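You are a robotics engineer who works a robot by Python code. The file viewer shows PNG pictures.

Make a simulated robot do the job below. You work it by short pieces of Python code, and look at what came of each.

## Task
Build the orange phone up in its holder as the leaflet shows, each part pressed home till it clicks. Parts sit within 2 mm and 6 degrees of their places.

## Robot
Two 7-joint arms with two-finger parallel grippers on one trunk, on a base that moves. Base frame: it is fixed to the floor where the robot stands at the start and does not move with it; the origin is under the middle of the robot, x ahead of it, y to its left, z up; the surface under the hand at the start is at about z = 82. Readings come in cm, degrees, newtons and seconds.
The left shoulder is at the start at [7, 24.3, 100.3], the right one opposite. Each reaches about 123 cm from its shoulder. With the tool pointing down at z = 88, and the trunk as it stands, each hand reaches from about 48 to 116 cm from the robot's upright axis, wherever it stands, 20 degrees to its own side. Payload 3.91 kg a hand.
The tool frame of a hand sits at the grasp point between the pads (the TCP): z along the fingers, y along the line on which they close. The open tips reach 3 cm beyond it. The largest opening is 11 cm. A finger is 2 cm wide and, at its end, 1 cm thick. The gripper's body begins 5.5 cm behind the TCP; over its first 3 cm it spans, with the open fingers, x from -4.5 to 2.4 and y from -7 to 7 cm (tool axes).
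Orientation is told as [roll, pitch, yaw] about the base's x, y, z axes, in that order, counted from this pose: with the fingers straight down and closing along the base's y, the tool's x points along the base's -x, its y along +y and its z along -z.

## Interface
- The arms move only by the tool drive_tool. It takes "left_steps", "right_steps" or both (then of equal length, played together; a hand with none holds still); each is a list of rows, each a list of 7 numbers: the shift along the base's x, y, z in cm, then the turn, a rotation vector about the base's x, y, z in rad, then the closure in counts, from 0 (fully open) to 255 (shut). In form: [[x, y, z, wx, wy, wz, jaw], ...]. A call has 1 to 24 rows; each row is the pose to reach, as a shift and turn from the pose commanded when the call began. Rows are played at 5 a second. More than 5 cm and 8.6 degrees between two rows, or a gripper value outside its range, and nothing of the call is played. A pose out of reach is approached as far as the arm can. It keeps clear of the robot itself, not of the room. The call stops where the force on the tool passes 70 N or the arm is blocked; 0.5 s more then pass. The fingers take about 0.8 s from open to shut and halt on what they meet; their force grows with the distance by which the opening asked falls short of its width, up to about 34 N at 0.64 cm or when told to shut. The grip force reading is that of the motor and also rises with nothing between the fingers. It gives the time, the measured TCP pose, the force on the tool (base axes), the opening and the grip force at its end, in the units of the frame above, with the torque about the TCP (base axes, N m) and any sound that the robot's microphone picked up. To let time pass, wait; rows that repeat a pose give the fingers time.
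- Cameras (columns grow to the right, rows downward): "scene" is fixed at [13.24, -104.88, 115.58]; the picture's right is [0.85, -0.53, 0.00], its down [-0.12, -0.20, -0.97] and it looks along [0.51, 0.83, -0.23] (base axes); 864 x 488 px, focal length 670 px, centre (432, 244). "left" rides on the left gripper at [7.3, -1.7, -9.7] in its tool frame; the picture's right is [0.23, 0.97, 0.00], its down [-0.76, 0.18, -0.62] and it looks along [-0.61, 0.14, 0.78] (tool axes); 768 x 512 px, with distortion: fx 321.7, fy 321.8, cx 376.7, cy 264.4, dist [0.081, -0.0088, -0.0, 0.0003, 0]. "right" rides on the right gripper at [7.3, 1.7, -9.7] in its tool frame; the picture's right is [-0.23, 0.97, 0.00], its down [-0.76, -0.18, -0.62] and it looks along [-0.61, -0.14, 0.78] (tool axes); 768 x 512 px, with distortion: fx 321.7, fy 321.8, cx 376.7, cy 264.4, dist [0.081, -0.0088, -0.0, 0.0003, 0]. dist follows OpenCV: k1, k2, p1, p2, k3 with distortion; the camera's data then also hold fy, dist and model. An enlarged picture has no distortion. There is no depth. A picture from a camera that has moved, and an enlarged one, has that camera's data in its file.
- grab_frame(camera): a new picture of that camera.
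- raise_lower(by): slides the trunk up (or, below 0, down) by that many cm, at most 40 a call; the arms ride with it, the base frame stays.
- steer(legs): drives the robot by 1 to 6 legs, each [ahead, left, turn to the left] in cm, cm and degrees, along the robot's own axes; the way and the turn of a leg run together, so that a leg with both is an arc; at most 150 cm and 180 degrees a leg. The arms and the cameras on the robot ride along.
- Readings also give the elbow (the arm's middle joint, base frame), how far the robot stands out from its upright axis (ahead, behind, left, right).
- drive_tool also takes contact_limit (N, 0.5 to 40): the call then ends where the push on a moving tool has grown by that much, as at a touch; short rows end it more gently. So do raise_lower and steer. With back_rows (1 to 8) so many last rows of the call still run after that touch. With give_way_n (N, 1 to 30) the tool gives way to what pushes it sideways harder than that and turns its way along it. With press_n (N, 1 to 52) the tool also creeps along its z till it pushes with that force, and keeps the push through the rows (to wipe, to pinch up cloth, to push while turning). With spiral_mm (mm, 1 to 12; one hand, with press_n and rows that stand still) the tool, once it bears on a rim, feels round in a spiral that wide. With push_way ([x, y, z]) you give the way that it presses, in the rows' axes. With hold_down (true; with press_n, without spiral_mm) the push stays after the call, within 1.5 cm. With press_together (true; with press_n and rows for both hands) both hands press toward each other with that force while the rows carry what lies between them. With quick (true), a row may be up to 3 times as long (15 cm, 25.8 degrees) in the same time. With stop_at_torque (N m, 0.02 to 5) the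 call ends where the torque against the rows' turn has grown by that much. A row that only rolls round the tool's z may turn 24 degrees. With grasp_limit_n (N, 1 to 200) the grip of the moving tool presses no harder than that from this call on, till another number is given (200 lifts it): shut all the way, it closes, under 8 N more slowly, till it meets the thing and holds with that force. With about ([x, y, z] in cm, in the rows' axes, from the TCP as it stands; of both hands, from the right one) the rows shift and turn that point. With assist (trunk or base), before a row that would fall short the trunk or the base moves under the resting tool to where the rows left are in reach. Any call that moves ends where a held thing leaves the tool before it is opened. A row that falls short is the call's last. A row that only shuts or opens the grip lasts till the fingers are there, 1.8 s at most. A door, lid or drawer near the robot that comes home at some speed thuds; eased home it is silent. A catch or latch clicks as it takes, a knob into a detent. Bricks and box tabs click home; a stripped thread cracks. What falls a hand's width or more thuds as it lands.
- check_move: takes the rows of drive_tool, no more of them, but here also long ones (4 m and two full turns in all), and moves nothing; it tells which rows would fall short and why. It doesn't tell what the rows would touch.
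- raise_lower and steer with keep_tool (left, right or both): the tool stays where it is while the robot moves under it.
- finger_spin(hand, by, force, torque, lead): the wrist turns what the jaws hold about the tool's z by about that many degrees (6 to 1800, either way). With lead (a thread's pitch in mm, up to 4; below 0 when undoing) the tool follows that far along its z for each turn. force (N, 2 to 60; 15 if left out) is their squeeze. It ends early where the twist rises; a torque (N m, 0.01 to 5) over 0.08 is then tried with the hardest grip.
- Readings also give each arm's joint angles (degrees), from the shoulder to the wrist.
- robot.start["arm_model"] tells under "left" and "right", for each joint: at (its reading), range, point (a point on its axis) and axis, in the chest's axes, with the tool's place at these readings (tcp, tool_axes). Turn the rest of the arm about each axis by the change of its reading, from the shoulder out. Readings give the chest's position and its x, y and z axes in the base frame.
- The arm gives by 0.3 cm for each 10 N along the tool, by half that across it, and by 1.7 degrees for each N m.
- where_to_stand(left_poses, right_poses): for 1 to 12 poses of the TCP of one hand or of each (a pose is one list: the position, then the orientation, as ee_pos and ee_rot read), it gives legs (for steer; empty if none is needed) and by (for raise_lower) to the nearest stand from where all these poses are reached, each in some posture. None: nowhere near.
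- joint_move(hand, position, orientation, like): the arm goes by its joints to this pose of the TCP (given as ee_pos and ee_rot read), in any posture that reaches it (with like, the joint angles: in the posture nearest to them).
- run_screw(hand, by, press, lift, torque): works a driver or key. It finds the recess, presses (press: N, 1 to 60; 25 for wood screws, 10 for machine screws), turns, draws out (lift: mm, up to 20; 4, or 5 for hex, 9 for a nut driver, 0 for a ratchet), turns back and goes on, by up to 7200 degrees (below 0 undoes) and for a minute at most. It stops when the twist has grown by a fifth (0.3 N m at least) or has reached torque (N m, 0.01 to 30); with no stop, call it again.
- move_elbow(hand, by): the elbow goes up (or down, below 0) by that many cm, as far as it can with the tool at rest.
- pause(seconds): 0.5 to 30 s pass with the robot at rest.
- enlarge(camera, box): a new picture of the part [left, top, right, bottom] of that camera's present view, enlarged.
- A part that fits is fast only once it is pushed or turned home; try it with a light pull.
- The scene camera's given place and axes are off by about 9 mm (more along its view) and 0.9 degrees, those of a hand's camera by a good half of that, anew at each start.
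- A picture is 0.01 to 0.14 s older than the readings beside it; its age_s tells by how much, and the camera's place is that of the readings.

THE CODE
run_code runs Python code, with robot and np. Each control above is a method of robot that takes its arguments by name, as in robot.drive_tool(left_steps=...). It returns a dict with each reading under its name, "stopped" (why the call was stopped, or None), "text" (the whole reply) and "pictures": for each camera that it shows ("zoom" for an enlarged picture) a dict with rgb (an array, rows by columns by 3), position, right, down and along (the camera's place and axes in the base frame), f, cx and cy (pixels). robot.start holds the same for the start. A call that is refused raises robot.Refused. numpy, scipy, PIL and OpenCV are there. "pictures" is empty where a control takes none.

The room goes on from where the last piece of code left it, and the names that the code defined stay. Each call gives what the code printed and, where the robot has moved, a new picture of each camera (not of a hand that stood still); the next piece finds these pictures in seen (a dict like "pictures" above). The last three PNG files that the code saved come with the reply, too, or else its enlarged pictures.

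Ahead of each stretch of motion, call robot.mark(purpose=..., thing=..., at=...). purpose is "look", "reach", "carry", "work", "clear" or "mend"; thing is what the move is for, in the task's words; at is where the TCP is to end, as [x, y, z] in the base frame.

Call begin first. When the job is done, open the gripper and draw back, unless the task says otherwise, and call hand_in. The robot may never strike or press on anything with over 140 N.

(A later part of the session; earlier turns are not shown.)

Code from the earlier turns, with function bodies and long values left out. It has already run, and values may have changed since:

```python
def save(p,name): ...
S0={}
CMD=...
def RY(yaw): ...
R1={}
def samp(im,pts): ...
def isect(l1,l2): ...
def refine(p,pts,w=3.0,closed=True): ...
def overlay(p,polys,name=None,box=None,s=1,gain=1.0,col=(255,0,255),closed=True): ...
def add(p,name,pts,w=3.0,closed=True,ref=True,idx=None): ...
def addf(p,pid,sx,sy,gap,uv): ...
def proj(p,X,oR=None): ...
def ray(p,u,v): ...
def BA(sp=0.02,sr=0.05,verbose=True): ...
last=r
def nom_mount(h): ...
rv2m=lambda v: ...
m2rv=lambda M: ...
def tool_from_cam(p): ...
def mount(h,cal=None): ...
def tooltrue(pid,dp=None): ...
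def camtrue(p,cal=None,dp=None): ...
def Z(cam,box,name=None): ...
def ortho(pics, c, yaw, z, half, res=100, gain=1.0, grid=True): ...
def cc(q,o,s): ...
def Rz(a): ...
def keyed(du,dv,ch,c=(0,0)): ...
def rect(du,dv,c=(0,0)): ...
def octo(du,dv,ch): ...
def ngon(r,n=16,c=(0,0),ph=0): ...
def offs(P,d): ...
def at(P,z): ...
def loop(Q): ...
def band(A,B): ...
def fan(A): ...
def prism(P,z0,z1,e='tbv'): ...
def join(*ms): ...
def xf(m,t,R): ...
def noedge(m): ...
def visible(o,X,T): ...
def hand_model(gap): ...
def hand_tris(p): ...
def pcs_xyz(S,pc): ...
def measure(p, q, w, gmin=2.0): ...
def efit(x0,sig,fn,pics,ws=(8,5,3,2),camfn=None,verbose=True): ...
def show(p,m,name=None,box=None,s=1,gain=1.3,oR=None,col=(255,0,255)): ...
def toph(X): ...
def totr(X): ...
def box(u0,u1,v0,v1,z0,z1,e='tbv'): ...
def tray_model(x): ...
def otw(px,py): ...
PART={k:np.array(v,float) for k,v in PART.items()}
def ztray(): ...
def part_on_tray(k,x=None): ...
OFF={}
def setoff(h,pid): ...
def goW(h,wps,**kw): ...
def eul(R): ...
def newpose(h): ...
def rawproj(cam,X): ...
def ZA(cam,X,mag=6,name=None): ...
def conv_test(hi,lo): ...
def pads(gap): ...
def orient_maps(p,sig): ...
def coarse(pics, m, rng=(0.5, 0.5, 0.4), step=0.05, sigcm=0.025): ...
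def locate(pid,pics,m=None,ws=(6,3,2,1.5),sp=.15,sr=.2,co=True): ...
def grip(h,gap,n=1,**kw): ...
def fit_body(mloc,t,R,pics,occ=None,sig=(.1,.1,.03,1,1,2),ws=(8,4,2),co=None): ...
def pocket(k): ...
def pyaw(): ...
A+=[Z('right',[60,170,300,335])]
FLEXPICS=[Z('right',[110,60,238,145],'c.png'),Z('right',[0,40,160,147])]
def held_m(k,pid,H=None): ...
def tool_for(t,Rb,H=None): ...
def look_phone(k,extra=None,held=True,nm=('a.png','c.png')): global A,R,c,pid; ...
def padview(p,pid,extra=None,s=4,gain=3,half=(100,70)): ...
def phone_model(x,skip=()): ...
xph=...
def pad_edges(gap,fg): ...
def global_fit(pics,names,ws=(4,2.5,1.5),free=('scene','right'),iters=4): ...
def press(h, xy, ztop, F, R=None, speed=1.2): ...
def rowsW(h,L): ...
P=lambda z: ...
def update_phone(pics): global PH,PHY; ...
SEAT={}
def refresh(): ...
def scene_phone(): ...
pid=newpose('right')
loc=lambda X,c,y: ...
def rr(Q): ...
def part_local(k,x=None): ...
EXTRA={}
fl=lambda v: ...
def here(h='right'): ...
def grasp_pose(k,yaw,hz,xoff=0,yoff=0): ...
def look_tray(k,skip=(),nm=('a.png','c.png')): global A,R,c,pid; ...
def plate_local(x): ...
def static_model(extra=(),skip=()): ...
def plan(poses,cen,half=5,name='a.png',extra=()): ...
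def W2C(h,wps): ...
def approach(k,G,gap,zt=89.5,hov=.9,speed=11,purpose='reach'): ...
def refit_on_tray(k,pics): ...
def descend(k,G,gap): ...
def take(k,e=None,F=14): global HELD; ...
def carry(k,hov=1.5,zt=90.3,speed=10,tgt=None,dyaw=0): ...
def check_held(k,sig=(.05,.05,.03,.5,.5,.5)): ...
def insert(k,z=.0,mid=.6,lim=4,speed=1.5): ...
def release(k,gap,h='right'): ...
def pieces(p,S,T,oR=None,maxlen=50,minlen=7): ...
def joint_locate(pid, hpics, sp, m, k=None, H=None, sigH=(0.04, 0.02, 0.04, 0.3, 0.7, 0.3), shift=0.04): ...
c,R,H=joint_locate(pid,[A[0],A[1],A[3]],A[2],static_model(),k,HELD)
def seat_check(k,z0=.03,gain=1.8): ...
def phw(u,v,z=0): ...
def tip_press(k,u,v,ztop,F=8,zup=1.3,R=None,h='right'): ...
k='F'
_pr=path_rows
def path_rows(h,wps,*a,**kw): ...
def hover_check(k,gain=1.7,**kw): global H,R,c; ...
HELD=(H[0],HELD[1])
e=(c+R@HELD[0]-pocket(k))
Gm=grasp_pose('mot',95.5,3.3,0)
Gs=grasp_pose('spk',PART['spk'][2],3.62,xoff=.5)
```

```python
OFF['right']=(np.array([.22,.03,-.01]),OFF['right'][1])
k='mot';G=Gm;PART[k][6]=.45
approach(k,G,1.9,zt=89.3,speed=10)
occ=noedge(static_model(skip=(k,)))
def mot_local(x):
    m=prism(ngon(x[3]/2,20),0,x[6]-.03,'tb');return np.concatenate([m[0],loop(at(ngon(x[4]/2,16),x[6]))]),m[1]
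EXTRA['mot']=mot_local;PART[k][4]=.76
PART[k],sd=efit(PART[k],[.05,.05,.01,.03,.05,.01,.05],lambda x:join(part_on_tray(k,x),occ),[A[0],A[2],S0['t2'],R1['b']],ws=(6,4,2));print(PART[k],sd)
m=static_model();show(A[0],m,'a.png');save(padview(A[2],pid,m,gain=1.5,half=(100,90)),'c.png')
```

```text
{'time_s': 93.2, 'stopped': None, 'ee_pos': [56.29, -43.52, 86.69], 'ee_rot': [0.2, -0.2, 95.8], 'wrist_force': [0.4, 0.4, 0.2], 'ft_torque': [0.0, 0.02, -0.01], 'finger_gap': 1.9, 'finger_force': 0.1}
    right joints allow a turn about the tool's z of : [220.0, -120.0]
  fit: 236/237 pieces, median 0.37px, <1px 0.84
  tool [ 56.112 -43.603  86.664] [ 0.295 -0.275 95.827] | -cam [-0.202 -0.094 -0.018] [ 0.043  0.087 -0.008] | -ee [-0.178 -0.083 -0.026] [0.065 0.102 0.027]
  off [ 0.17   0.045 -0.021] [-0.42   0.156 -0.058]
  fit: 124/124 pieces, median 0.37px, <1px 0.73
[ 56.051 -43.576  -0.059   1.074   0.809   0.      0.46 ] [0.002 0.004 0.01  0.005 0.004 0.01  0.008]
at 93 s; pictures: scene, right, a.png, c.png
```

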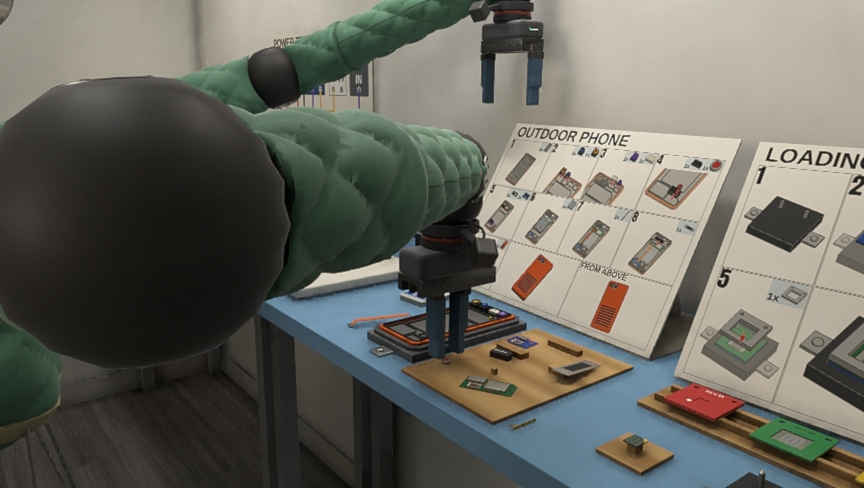

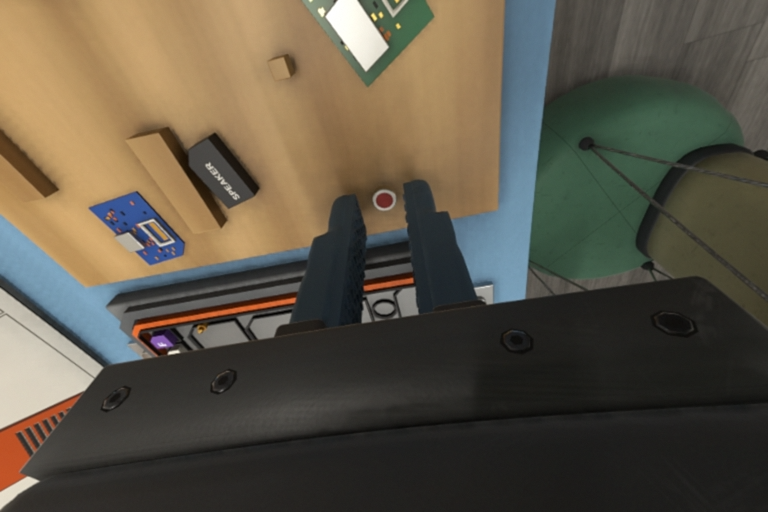

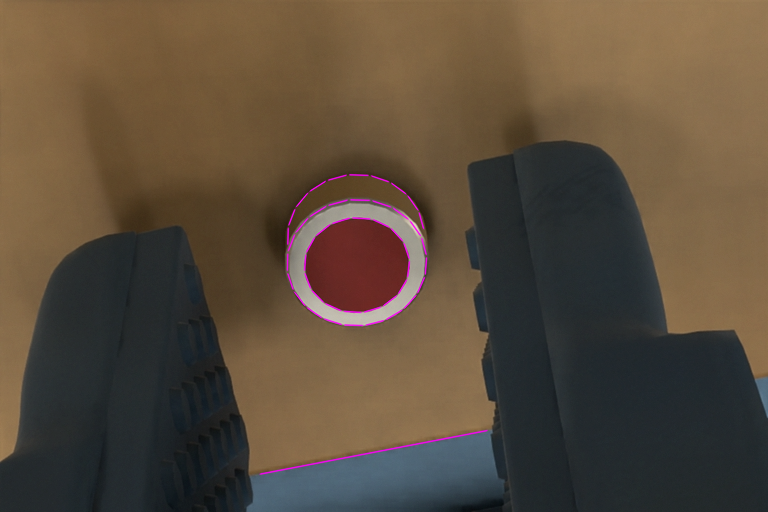

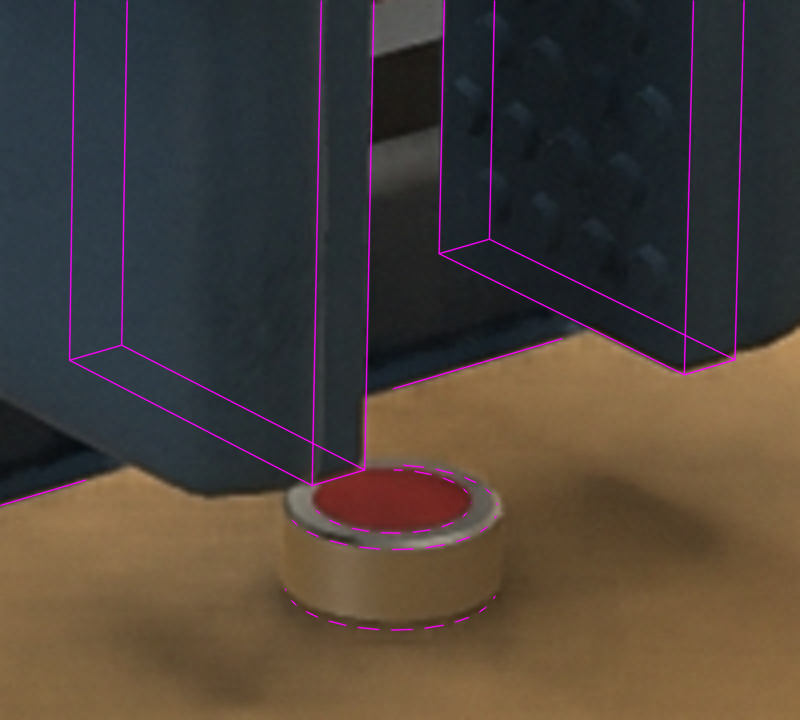

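```python
G=grasp_pose(k,95.5,3.285,0)
e=descend(k,G,1.9)
if np.abs(e).max()<.15:
    take(k,None if abs(e[2])<.03 else e*[1,1,.7])
    if .85<last['right_finger_gap']<1.15:
        HELD=(HELD[0],RY(90).T)
        carry(k,hov=1.2,zt=89.6,speed=8);hover_check(k)
```

```text
{'time_s': 94.7, 'stopped': None, 'ee_pos': [56.18, -43.47, 85.77], 'ee_rot': [-0.1, 0.0, 95.2], 'wrist_force': [-0.7, 0.2, -0.4], 'ft_torque': [-0.02, 0.01, 0.0], 'finger_gap': 1.9, 'finger_force': 0.0}
    left_mean force : [0.07, 0.02, -0.17]
    right_mean force : [-0.34, -0.17, -0.23]
    right joints allow a turn about the tool's z of : [220.0, -120.0]
  fit: 274/275 pieces, median 0.33px, <1px 0.88
  tool [ 56.092 -43.566  85.72 ] [-0.046 -0.063 95.346] | -cam [-0.035 -0.015  0.049] [ 0.077  0.082 -0.081] | -ee [-0.088 -0.096 -0.05 ] [0.058 0.059 0.146]
  off [ 0.129  0.035 -0.003] [-0.487  0.197  0.096]
  err [-0.041 -0.01   0.018]
{'time_s': 95.9, 'stopped': None, 'ee_pos': [56.23, -43.45, 85.82], 'ee_rot': [0.0, -0.1, 95.2], 'wrist_force': [0.1, -0.1, 0.2], 'ft_torque': [0.04, -0.01, 0.03], 'finger_gap': 1.0, 'finger_force': 12.1}
    left_mean force : [0.02, 0.17, -0.05]
    right_mean force : [-0.2, -0.16, 0.01]
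    right joints allow a turn about the tool's z of : [220.0, -120.0]
  fit: 154/155 pieces, median 0.34px, <1px 0.89
  tool [ 56.144 -43.545  85.767] [ 0.076 -0.162 95.343] | -cam [-0.005 -0.039 -0.029] [-0.044  0.106 -0.082] | -ee [-0.086 -0.095 -0.053] [0.054 0.082 0.143]
  off [ 0.077  0.013 -0.05 ] [-0.574  0.065  0.1  ]
  fit: 37/37 pieces, median 0.25px, <1px 0.76
  body [ 56.151 -43.592  82.453] [ 0.    -0.    -0.128] sd [0.002 0.002 0.001 0.01  0.01  2.905]
  held [ 0.057 -0.007  3.314]
{'time_s': 98.8, 'stopped': None, 'ee_pos': [56.78, -37.17, 88.06], 'ee_rot': [-0.4, 0.3, 95.3], 'wrist_force': [0.4, 0.4, -0.5], 'ft_torque': [0.01, -0.02, 0.0], 'finger_gap': 1.0, 'finger_force': 11.7}
    left_mean force : [-0.43, -0.33, -0.1]
    right_mean force : [0.19, 0.19, -0.09]
    right joints allow a turn about the tool's z of : [230.0, -130.0]
  fit: 691/716 pieces, median 0.18px, <1px 0.92
  tool [ 56.726 -37.269  88.067] [-0.336  0.24  95.332] | -cam [-0.183 -0.099  0.043] [-0.036 -0.021  0.018] | -ee [-0.054 -0.099  0.007] [0.054 0.07  0.031]
  off [ 0.143  0.068 -0.026] [-0.367  0.423  0.283]
  part-pocket (phone axes) [-0.052 -0.062  1.176]
  fit: 1071/1091 pieces, median 0.19px, <1px 0.92
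  joint: tool [ 56.726 -37.269  88.068] [-0.33   0.242 95.334] d [ 0.    -0.     0.001] shift [-0.025  0.016]
  in hand [ 0.071 -0.004  3.287] [ 0.022 -0.079  0.001] sd [0.01  0.004 0.018 0.283 0.416 0.3  ]
  off [ 0.142  0.068 -0.027] [-0.364  0.418  0.281]
[-0.054 -0.077  1.204]
at 99 s; pictures: scene, right, a.png, c.png
```

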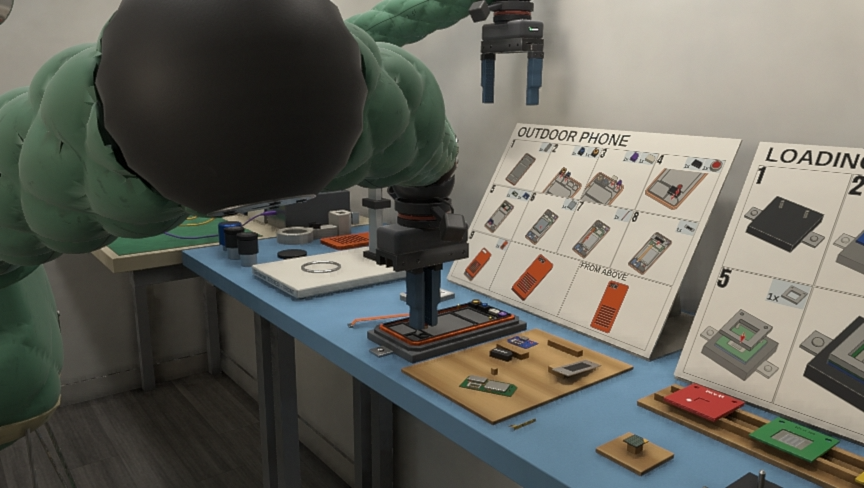

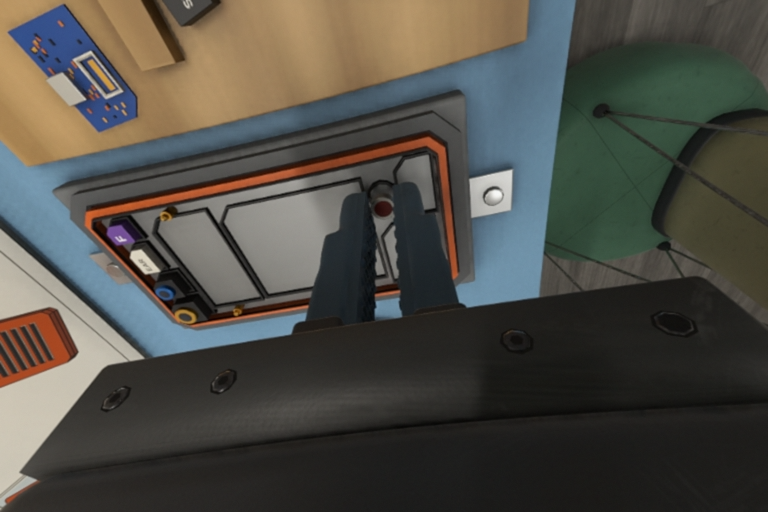

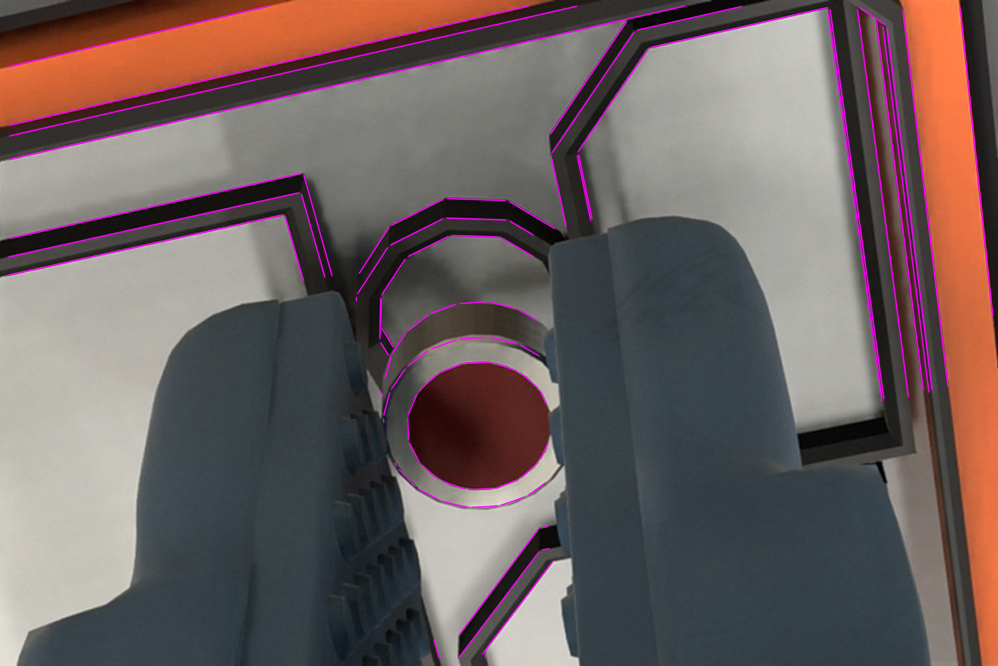

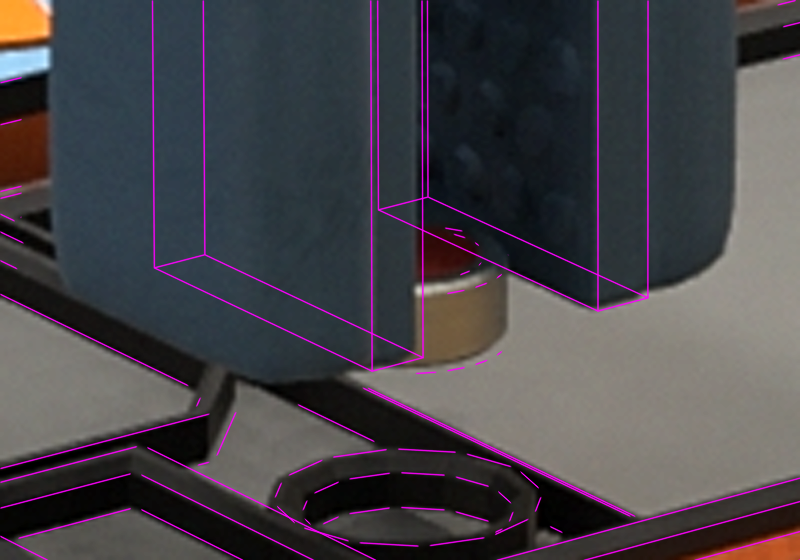

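```python
HELD=(np.array([.08,-.002,3.272]),HELD[1])
r=insert(k,z=-.06,mid=.6,lim=4)
```

```text
{'time_s': 101.2, 'stopped': "stopped in row 9 (right hand): the force on the tool changed by as much as was asked; the commanded pose now lies on the row's line, as far along as the tool got", 'ee_pos': [56.73, -37.1, 86.93], 'ee_rot': [0.1, -0.1, 95.8], 'wrist_force': [-0.9, -0.2, -1.0], 'ft_torque': [-0.04, 0.01, 0.0], 'finger_gap': 1.0, 'finger_force': 12.3}
    left_mean force : [-0.08, 0.71, -0.27]
    right_mean force : [-1.92, -1.06, 2.11]
    right joints allow a turn about the tool's z of : [230.0, -130.0]
    heard : snap
    stopped in row 9 (right hand) : the force on the tool changed by as much as was asked; the commanded pose now lies on the row's line, as far along as the tool got
  fit: 658/663 pieces, median 0.17px, <1px 0.94
  tool [ 56.797 -37.184  86.879] [ 0.111 -0.093 95.745] | -cam [-0.103 -0.104 -0.016] [-0.048  0.023 -0.067] | -ee [ 0.067 -0.084 -0.051] [-0.008  0.01  -0.055]
  off [-0.067  0.084  0.051] [-0.447  0.298  0.054]
  part-pocket (phone axes) [-0.002  0.011  0.029]
at 101 s; pictures: scene, right, a.png, c.png
```

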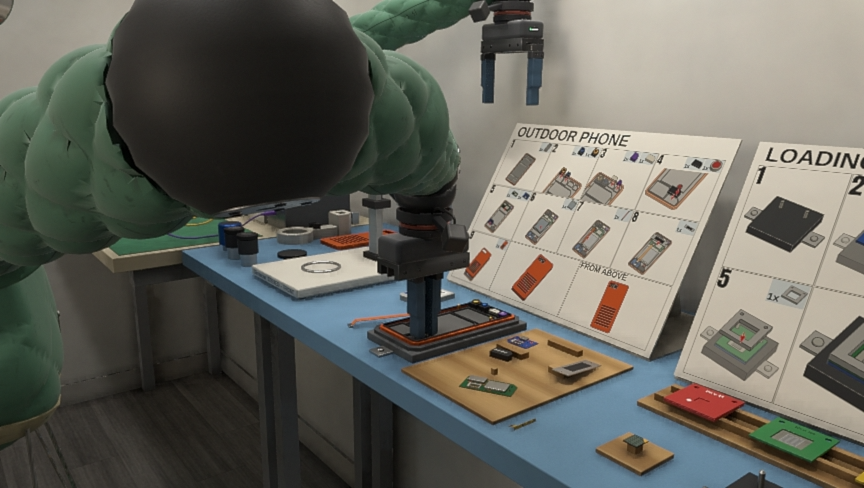

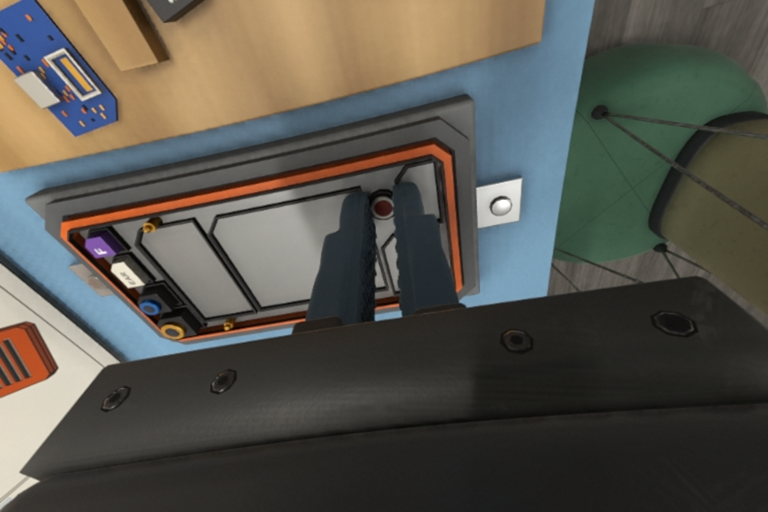

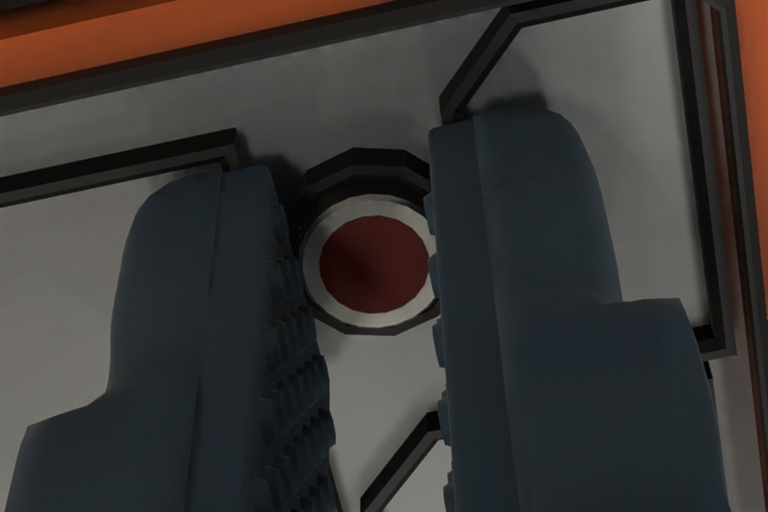

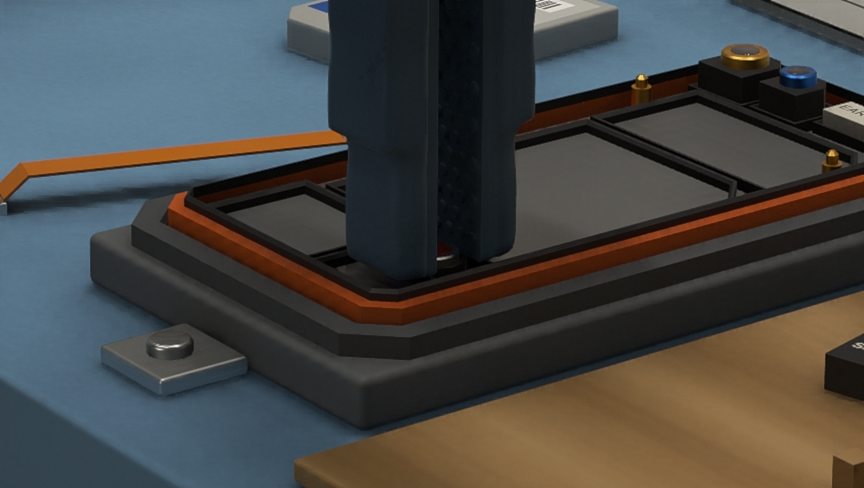

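```python
last.pop('right_mean force',None)
r=release(k,1.6)
if 'heard' not in r:
    SEAT['mot']=.0;refresh()
    k='spk';G=grasp_pose(k,PART[k][2],3.63,xoff=.5)
    approach(k,G,3.5,zt=89.2,speed=9)
    if efit.q>.7:
        e=descend(k,G,3.5)
        if np.abs(e).max()<.15: take(k,None if abs(e[2])<.03 else e*[1,1,.7])
```

```text
{'time_s': 101.7, 'stopped': None, 'ee_pos': [56.78, -37.06, 86.93], 'ee_rot': [0.2, -0.1, 95.8], 'wrist_force': [-0.8, -1.0, 2.1], 'ft_torque': [-0.04, 0.04, 0.0], 'finger_gap': 1.58, 'finger_force': 0.1}
    left_mean force : [0.17, -0.07, -0.8]
    right_mean force : [-1.5, -0.83, 1.83]
    right joints allow a turn about the tool's z of : [230.0, -130.0]
{'time_s': 105.4, 'stopped': None, 'ee_pos': [62.6, -45.85, 86.96], 'ee_rot': [-0.6, 0.1, 18.8], 'wrist_force': [-0.4, 0.1, 0.1], 'ft_torque': [0.02, 0.0, -0.02], 'finger_gap': 3.5, 'finger_force': 0.0}
    right joints allow a turn about the tool's z of : [150.0, -190.0]
  fit: 374/383 pieces, median 0.31px, <1px 0.81
  tool [ 62.457 -45.819  87.017] [-0.649  0.317 18.93 ] | -cam [-0.217 -0.001 -0.068] [-0.048  0.035  0.01 ] | -ee [-0.143  0.031  0.057] [-0.116  0.19   0.13 ]
  off [-0.2    0.061  0.017] [0.27  0.209 0.136]
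{'time_s': 106.9, 'stopped': None, 'ee_pos': [62.22, -45.66, 86.08], 'ee_rot': [-0.2, -0.2, 18.8], 'wrist_force': [0.4, 0.3, -0.1], 'ft_torque': [-0.01, 0.01, -0.02], 'finger_gap': 3.5, 'finger_force': 0.1}
    left_mean force : [0.13, 0.09, -0.17]
    right_mean force : [0.2, -0.2, 0.12]
    right joints allow a turn about the tool's z of : [150.0, -190.0]
  fit: 347/353 pieces, median 0.30px, <1px 0.78
  tool [ 62.191 -45.803  86.047] [-0.216 -0.021 18.971] | -cam [-0.174 -0.065  0.053] [-0.158  0.098  0.106] | -ee [-0.029 -0.143 -0.033] [-0.073  0.164  0.171]
  off [-0.068  0.022  0.053] [0.467 0.299 0.181]
  err [ 0.132 -0.039  0.036]
{'time_s': 108.3, 'stopped': None, 'ee_pos': [62.43, -45.79, 86.11], 'ee_rot': [0.0, -0.2, 19.3], 'wrist_force': [0.4, -0.7, -0.1], 'ft_torque': [-0.03, 0.01, -0.01], 'finger_gap': 2.64, 'finger_force': 13.3}
    left_mean force : [-0.05, 0.08, 0.03]
    right_mean force : [-0.17, -0.02, -0.24]
    right joints allow a turn about the tool's z of : [150.0, -190.0]
  fit: 253/255 pieces, median 0.33px, <1px 0.82
  tool [ 62.263 -45.792  86.115] [-0.158 -0.06  19.352] | -cam [-0.153  0.012  0.083] [-0.165  0.058  0.008] | -ee [-0.167 -0.002  0.005] [-0.196  0.079  0.051]
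  off [-0.007 -0.029  0.01 ] [ 0.399  0.319 -0.2  ]
  fit: 46/46 pieces, median 0.54px, <1px 0.72
  body [ 62.767 -45.665  82.453] [-0.    -0.001 19.243] sd [0.002 0.002 0.001 0.01  0.01  0.108]
  held [-0.513 -0.037  3.663]
at 108 s; pictures: scene, right, c.png, a.png
```

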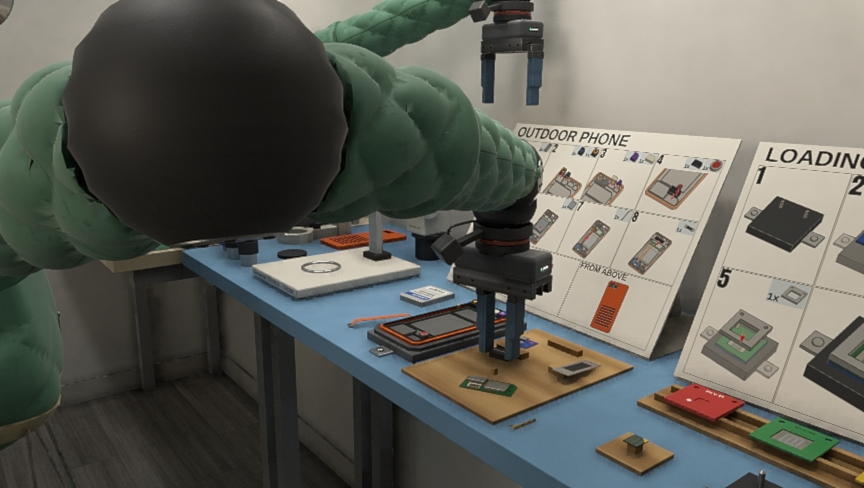

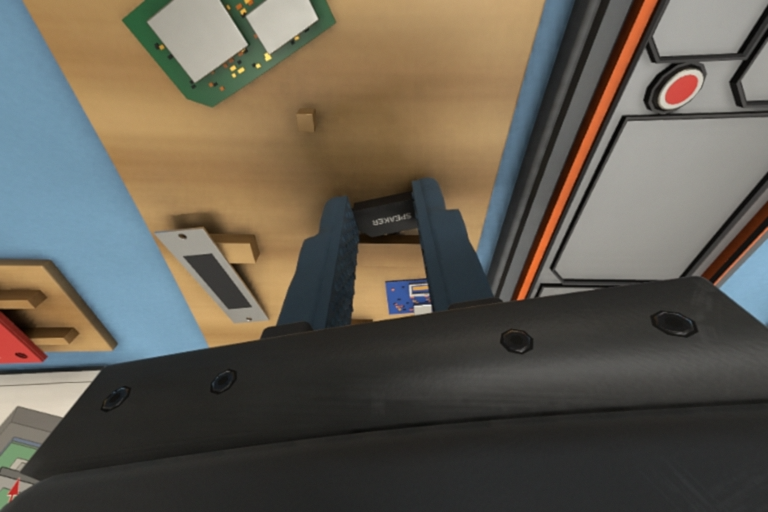

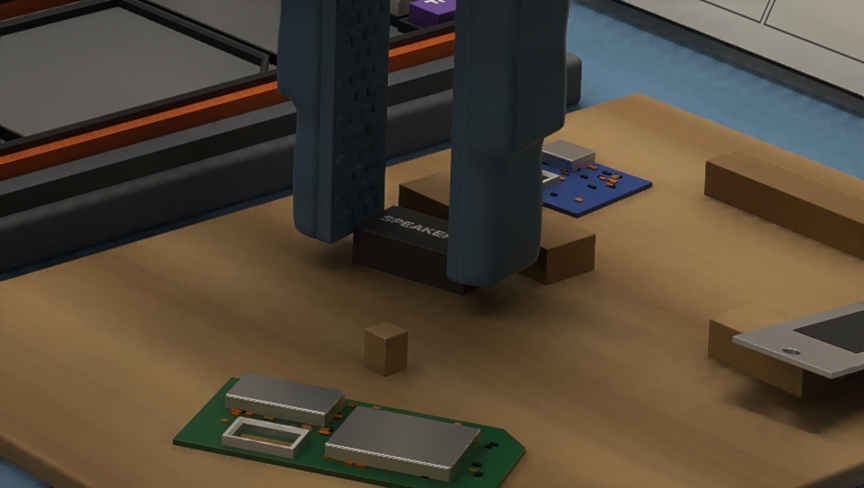

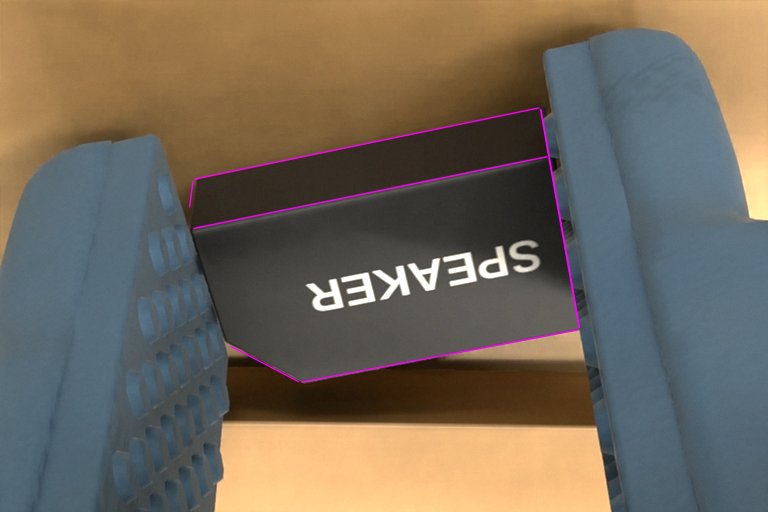

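```python
HELD=(HELD[0],RY(0).T)
carry(k,hov=1.3,zt=90,speed=8);hover_check(k,sigH=(.04,.04,.04,.5,1.5,.5))
```

```text
{'time_s': 111.8, 'stopped': None, 'ee_pos': [54.89, -37.5, 88.45], 'ee_rot': [0.0, 0.0, 5.4], 'wrist_force': [0.7, -0.3, -0.6], 'ft_torque': [0.0, 0.02, 0.0], 'finger_gap': 2.6, 'finger_force': 13.0}
    left_mean force : [-0.06, -0.11, -0.3]
    right_mean force : [-0.24, 0.27, 0.11]
    right joints allow a turn about the tool's z of : [140.0, -220.0]
  fit: 339/344 pieces, median 0.14px, <1px 0.91
  tool [ 54.738 -37.543  88.403] [-0.041 -0.111  5.332] | -cam [-0.091 -0.02  -0.066] [ 0.047 -0.13  -0.145] | -ee [-0.152 -0.043 -0.047] [-0.031 -0.114 -0.068]
  off [-0.041  0.027  0.147] [ 0.431  0.432 -0.013]
  part-pocket (phone axes) [ 0.035 -0.063  1.164]
  fit: 723/732 pieces, median 0.22px, <1px 0.92
  joint: tool [ 54.736 -37.537  88.411] [-0.1   -0.078  5.315] d [-0.002  0.007  0.008] shift [0.001 0.004]
  in hand [-0.48  -0.038  3.591] [-0.027 -0.396  0.057] sd [0.005 0.004 0.008 0.263 0.15  0.151]
  off [-0.039  0.02   0.139] [0.492 0.405 0.003]
[-0.002 -0.06   1.244]
at 112 s; pictures: scene, right, a.png, c.png
```

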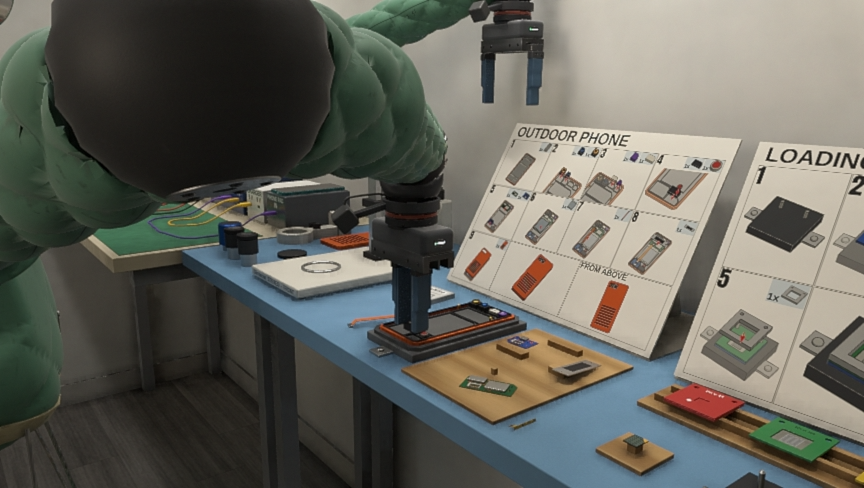

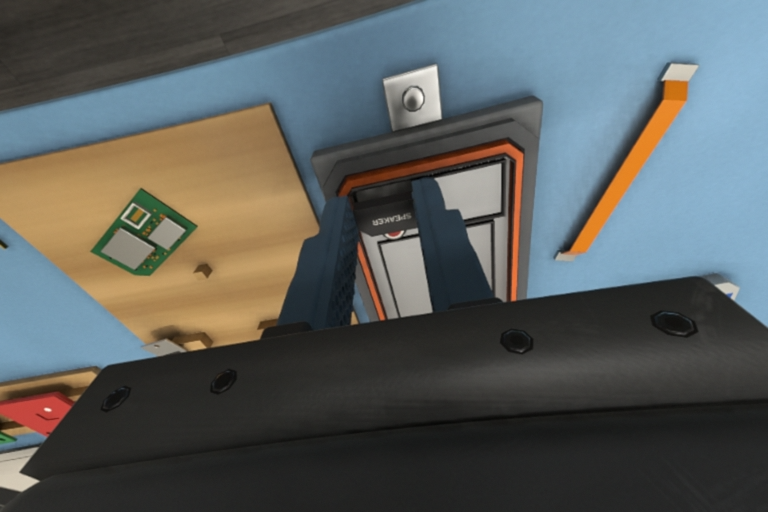

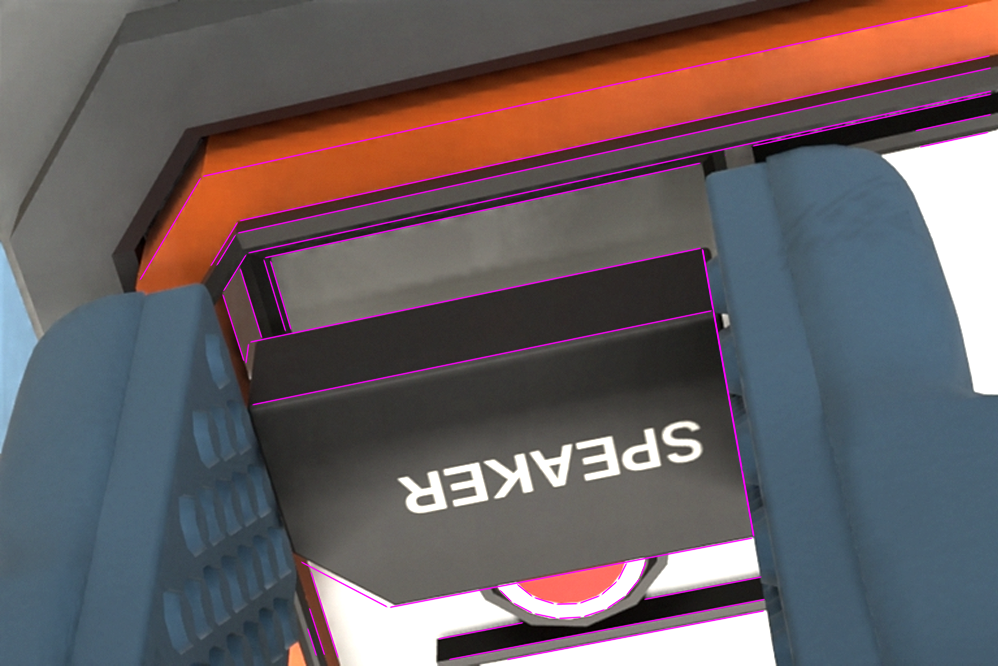

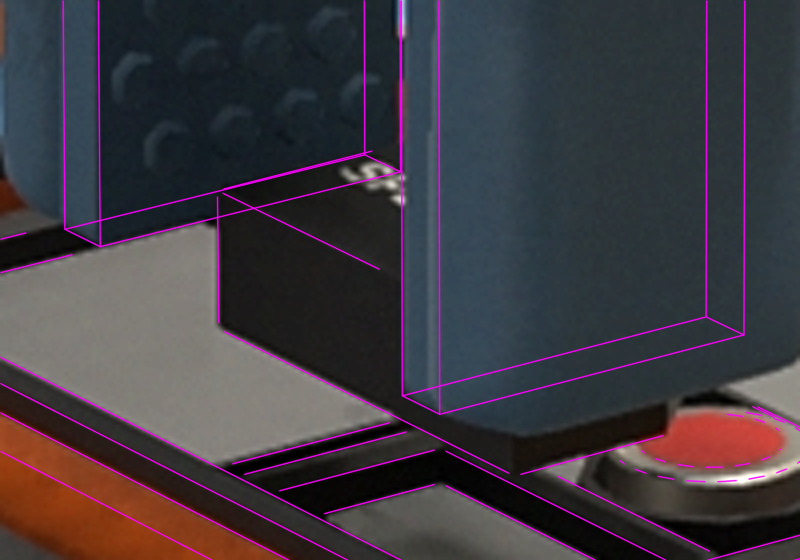

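```python
FLEXPICS+=[Z('right',[615,45,743,130]),Z('right',[515,195,643,280]),Z('right',[520,50,720,275])]
HELD=(H[0],HELD[1])
r=insert(k,z=-.03,mid=.7,lim=4)
```

```text
{'time_s': 113.8, 'stopped': None, 'ee_pos': [54.79, -37.37, 87.25], 'ee_rot': [0.0, 0.0, 5.4], 'wrist_force': [0.5, -0.6, 1.2], 'ft_torque': [-0.01, -0.01, 0.0], 'finger_gap': 2.6, 'finger_force': 12.7}
    left_mean force : [0.17, -0.31, -0.22]
    right_mean force : [-0.15, -0.46, 0.99]
    right joints allow a turn about the tool's z of : [140.0, -220.0]
  fit: 319/323 pieces, median 0.18px, <1px 0.91
  tool [ 54.75  -37.507  87.237] [-0.061 -0.132  5.474] | -cam [-0.106  0.031  0.046] [ 0.083 -0.225  0.038] | -ee [-0.04  -0.137 -0.013] [-0.048 -0.137  0.074]
  off [-0.051  0.043  0.04 ] [0.54  0.542 0.048]
  part-pocket (phone axes) [ 0.019 -0.028  0.07 ]
at 114 s; pictures: scene, right, a.png, c.png
```

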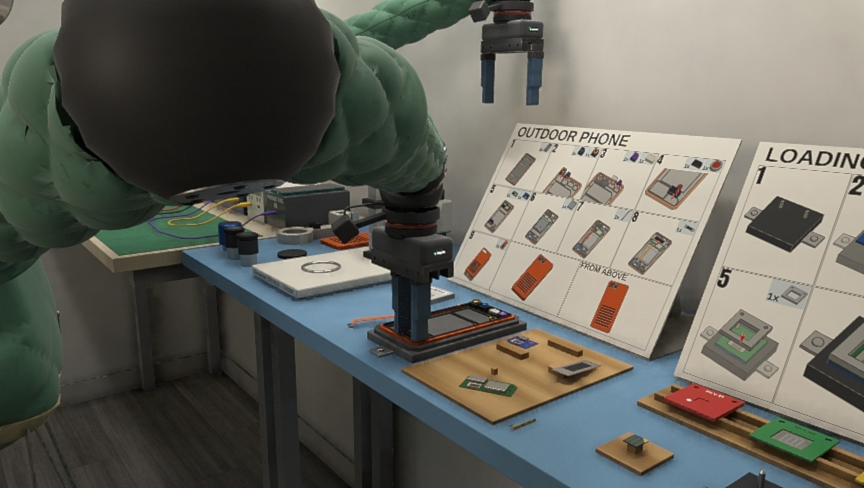

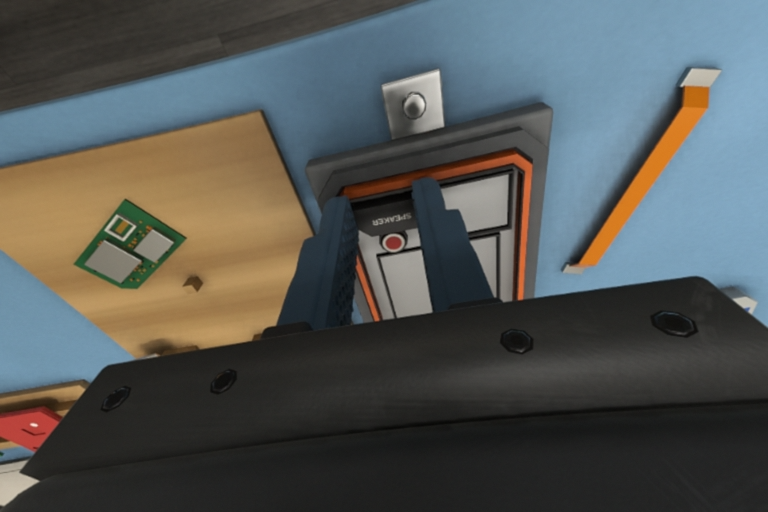

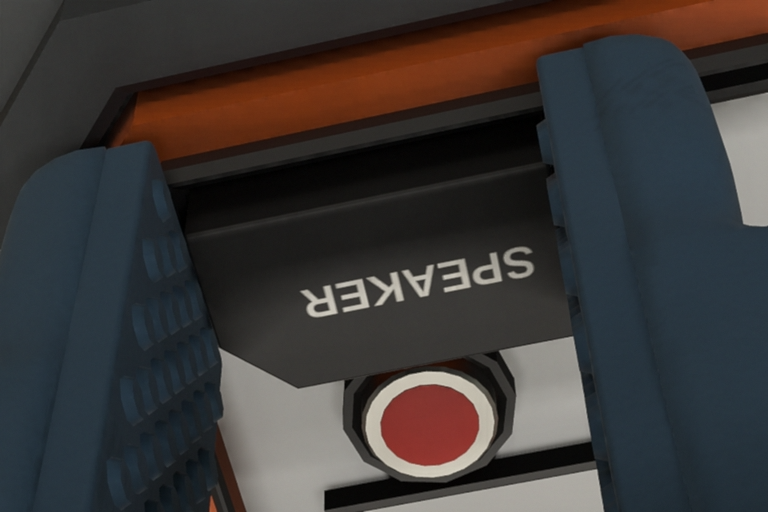

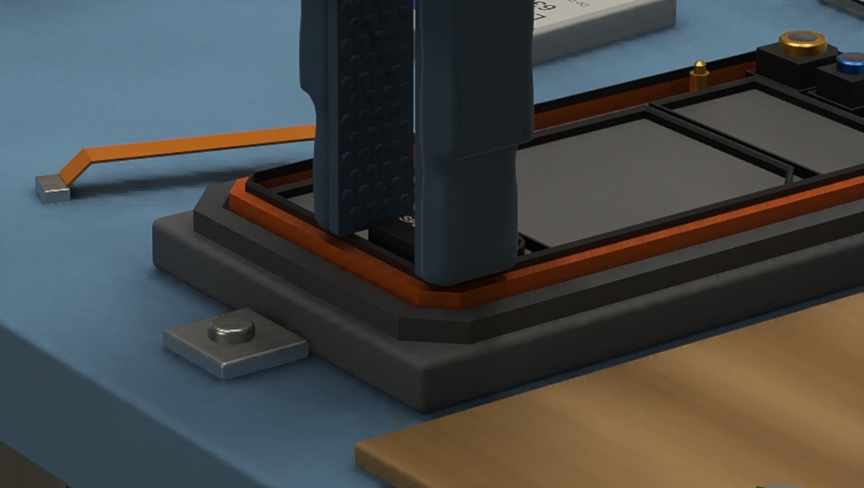

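```python
r=release(k,3.2)
OFF['right']=(OFF['right'][0]+[0,0,.07],OFF['right'][1])
r=tip_press(k,-7.1,-2.05,.8,zup=1.45)
look_phone(k,held=False);print('tip',toph(c)-[0,0,3+xph[61]])
```

```text
{'time_s': 115.1, 'stopped': None, 'ee_pos': [54.83, -37.35, 87.24], 'ee_rot': [0.3, 0.2, 5.3], 'wrist_force': [-0.8, 0.6, 2.2], 'ft_torque': [-0.05, 0.01, -0.01], 'finger_gap': 3.23, 'finger_force': 0.0}
    left_mean force : [0.09, -0.04, 0.17]
    right_mean force : [-0.32, 0.08, 1.16]
    right joints allow a turn about the tool's z of : [140.0, -220.0]
{'time_s': 117.6, 'stopped': None, 'ee_pos': [55.26, -37.52, 87.98], 'ee_rot': [0.1, 0.2, 5.2], 'wrist_force': [0.3, 0.9, -0.2], 'ft_torque': [0.0, 0.01, 0.01], 'finger_gap': 0.06, 'finger_force': 0.0}
    left_mean force : [-0.42, 0.02, -0.16]
    right_mean force : [0.14, 0.57, 0.37]
    right joints allow a turn about the tool's z of : [140.0, -220.0]
{'time_s': 119.4, 'stopped': None, 'ee_pos': [55.19, -37.41, 87.47], 'ee_rot': [0.2, 0.2, 5.4], 'wrist_force': [-2.0, -0.1, 5.1], 'ft_torque': [-0.01, 0.03, 0.03], 'finger_gap': 0.06, 'finger_force': 0.0}
    left_mean force : [-0.05, -0.26, 0.0]
    right_mean force : [-1.19, 0.28, 5.1]
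    right joints allow a turn about the tool's z of : [140.0, -220.0]
    heard : snap
  fit: 308/312 pieces, median 0.18px, <1px 0.89
  tool [ 55.165 -37.513  87.396] [0.109 0.007 5.436] | -cam [-0.098  0.008 -0.029] [-0.127 -0.145  0.034] | -ee [-0.025 -0.103 -0.074] [-0.072 -0.2    0.036]
  off [-0.083  0.068 -0.196] [0.385 0.387 0.086]
tip [-7.07  -2.082  0.818]
at 119 s; pictures: scene, right, a.png, c.png
```

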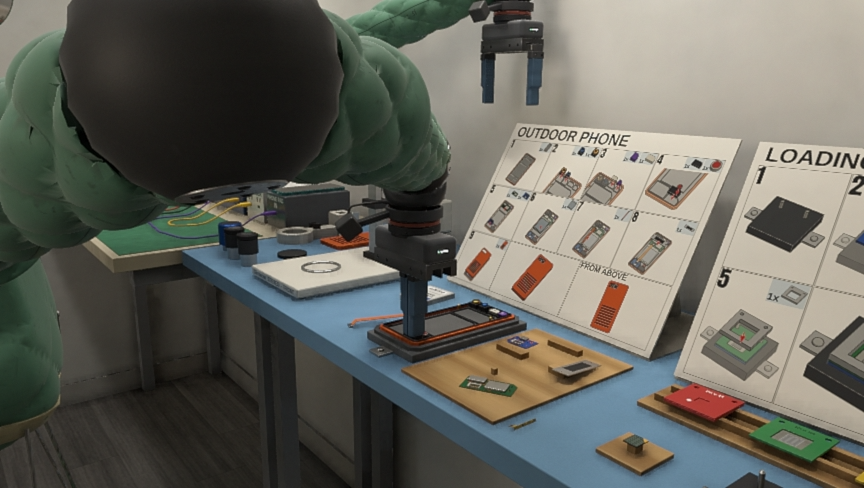

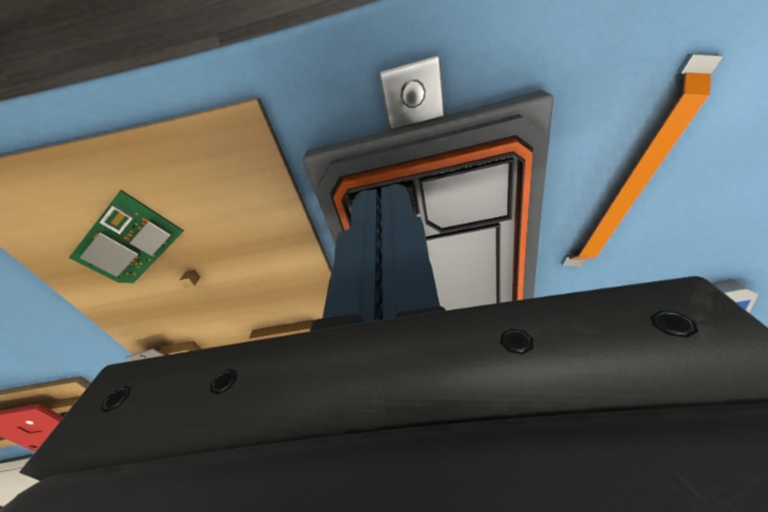

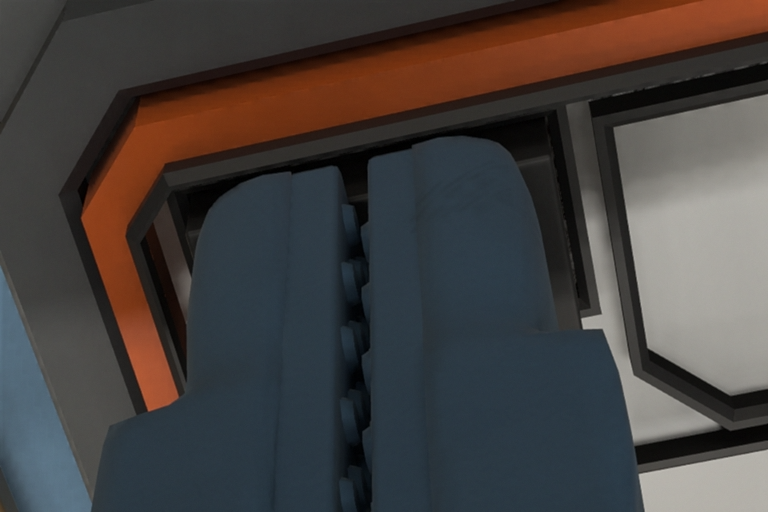

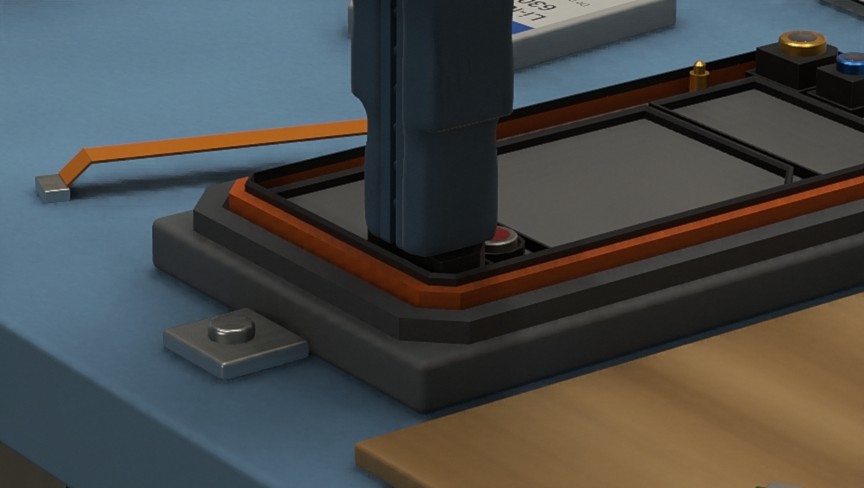

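```python
SEAT['spk']=.01;refresh()
OFF['right']=(np.array([-.04,.02,.05]),OFF['right'][1])
k='main';G=grasp_pose(k,PART[k][2]-90,3.23,xoff=-1.15,yoff=-.21)
approach(k,G,2.6,zt=89.2,speed=9)
plan([(pocket('main')+RY(-84.5)@[-1.15,-.21,-3.28],RY(-84.5),2.3)],pocket('main'),name='b.png')
```

```text
{'time_s': 122.9, 'stopped': None, 'ee_pos': [57.21, -52.34, 86.76], 'ee_rot': [-0.3, 0.6, -55.7], 'wrist_force': [0.2, -1.0, 0.3], 'ft_torque': [0.03, 0.02, 0.01], 'finger_gap': 2.65, 'finger_force': 0.0}
    right joints allow a turn about the tool's z of : [80.0, -260.0]
  fit: 303/304 pieces, median 0.34px, <1px 0.81
  tool [ 57.119 -52.441  86.569] [ -0.379   0.477 -55.709] | -cam [-0.116 -0.085  0.066] [ 0.051 -0.082 -0.007] | -ee [-0.091 -0.101 -0.191] [-0.146 -0.004 -0.008]
  off [-0.083 -0.002  0.064] [ 0.202 -0.194 -0.261]
at 123 s; pictures: scene, right, a.png, c.png, b.png
```

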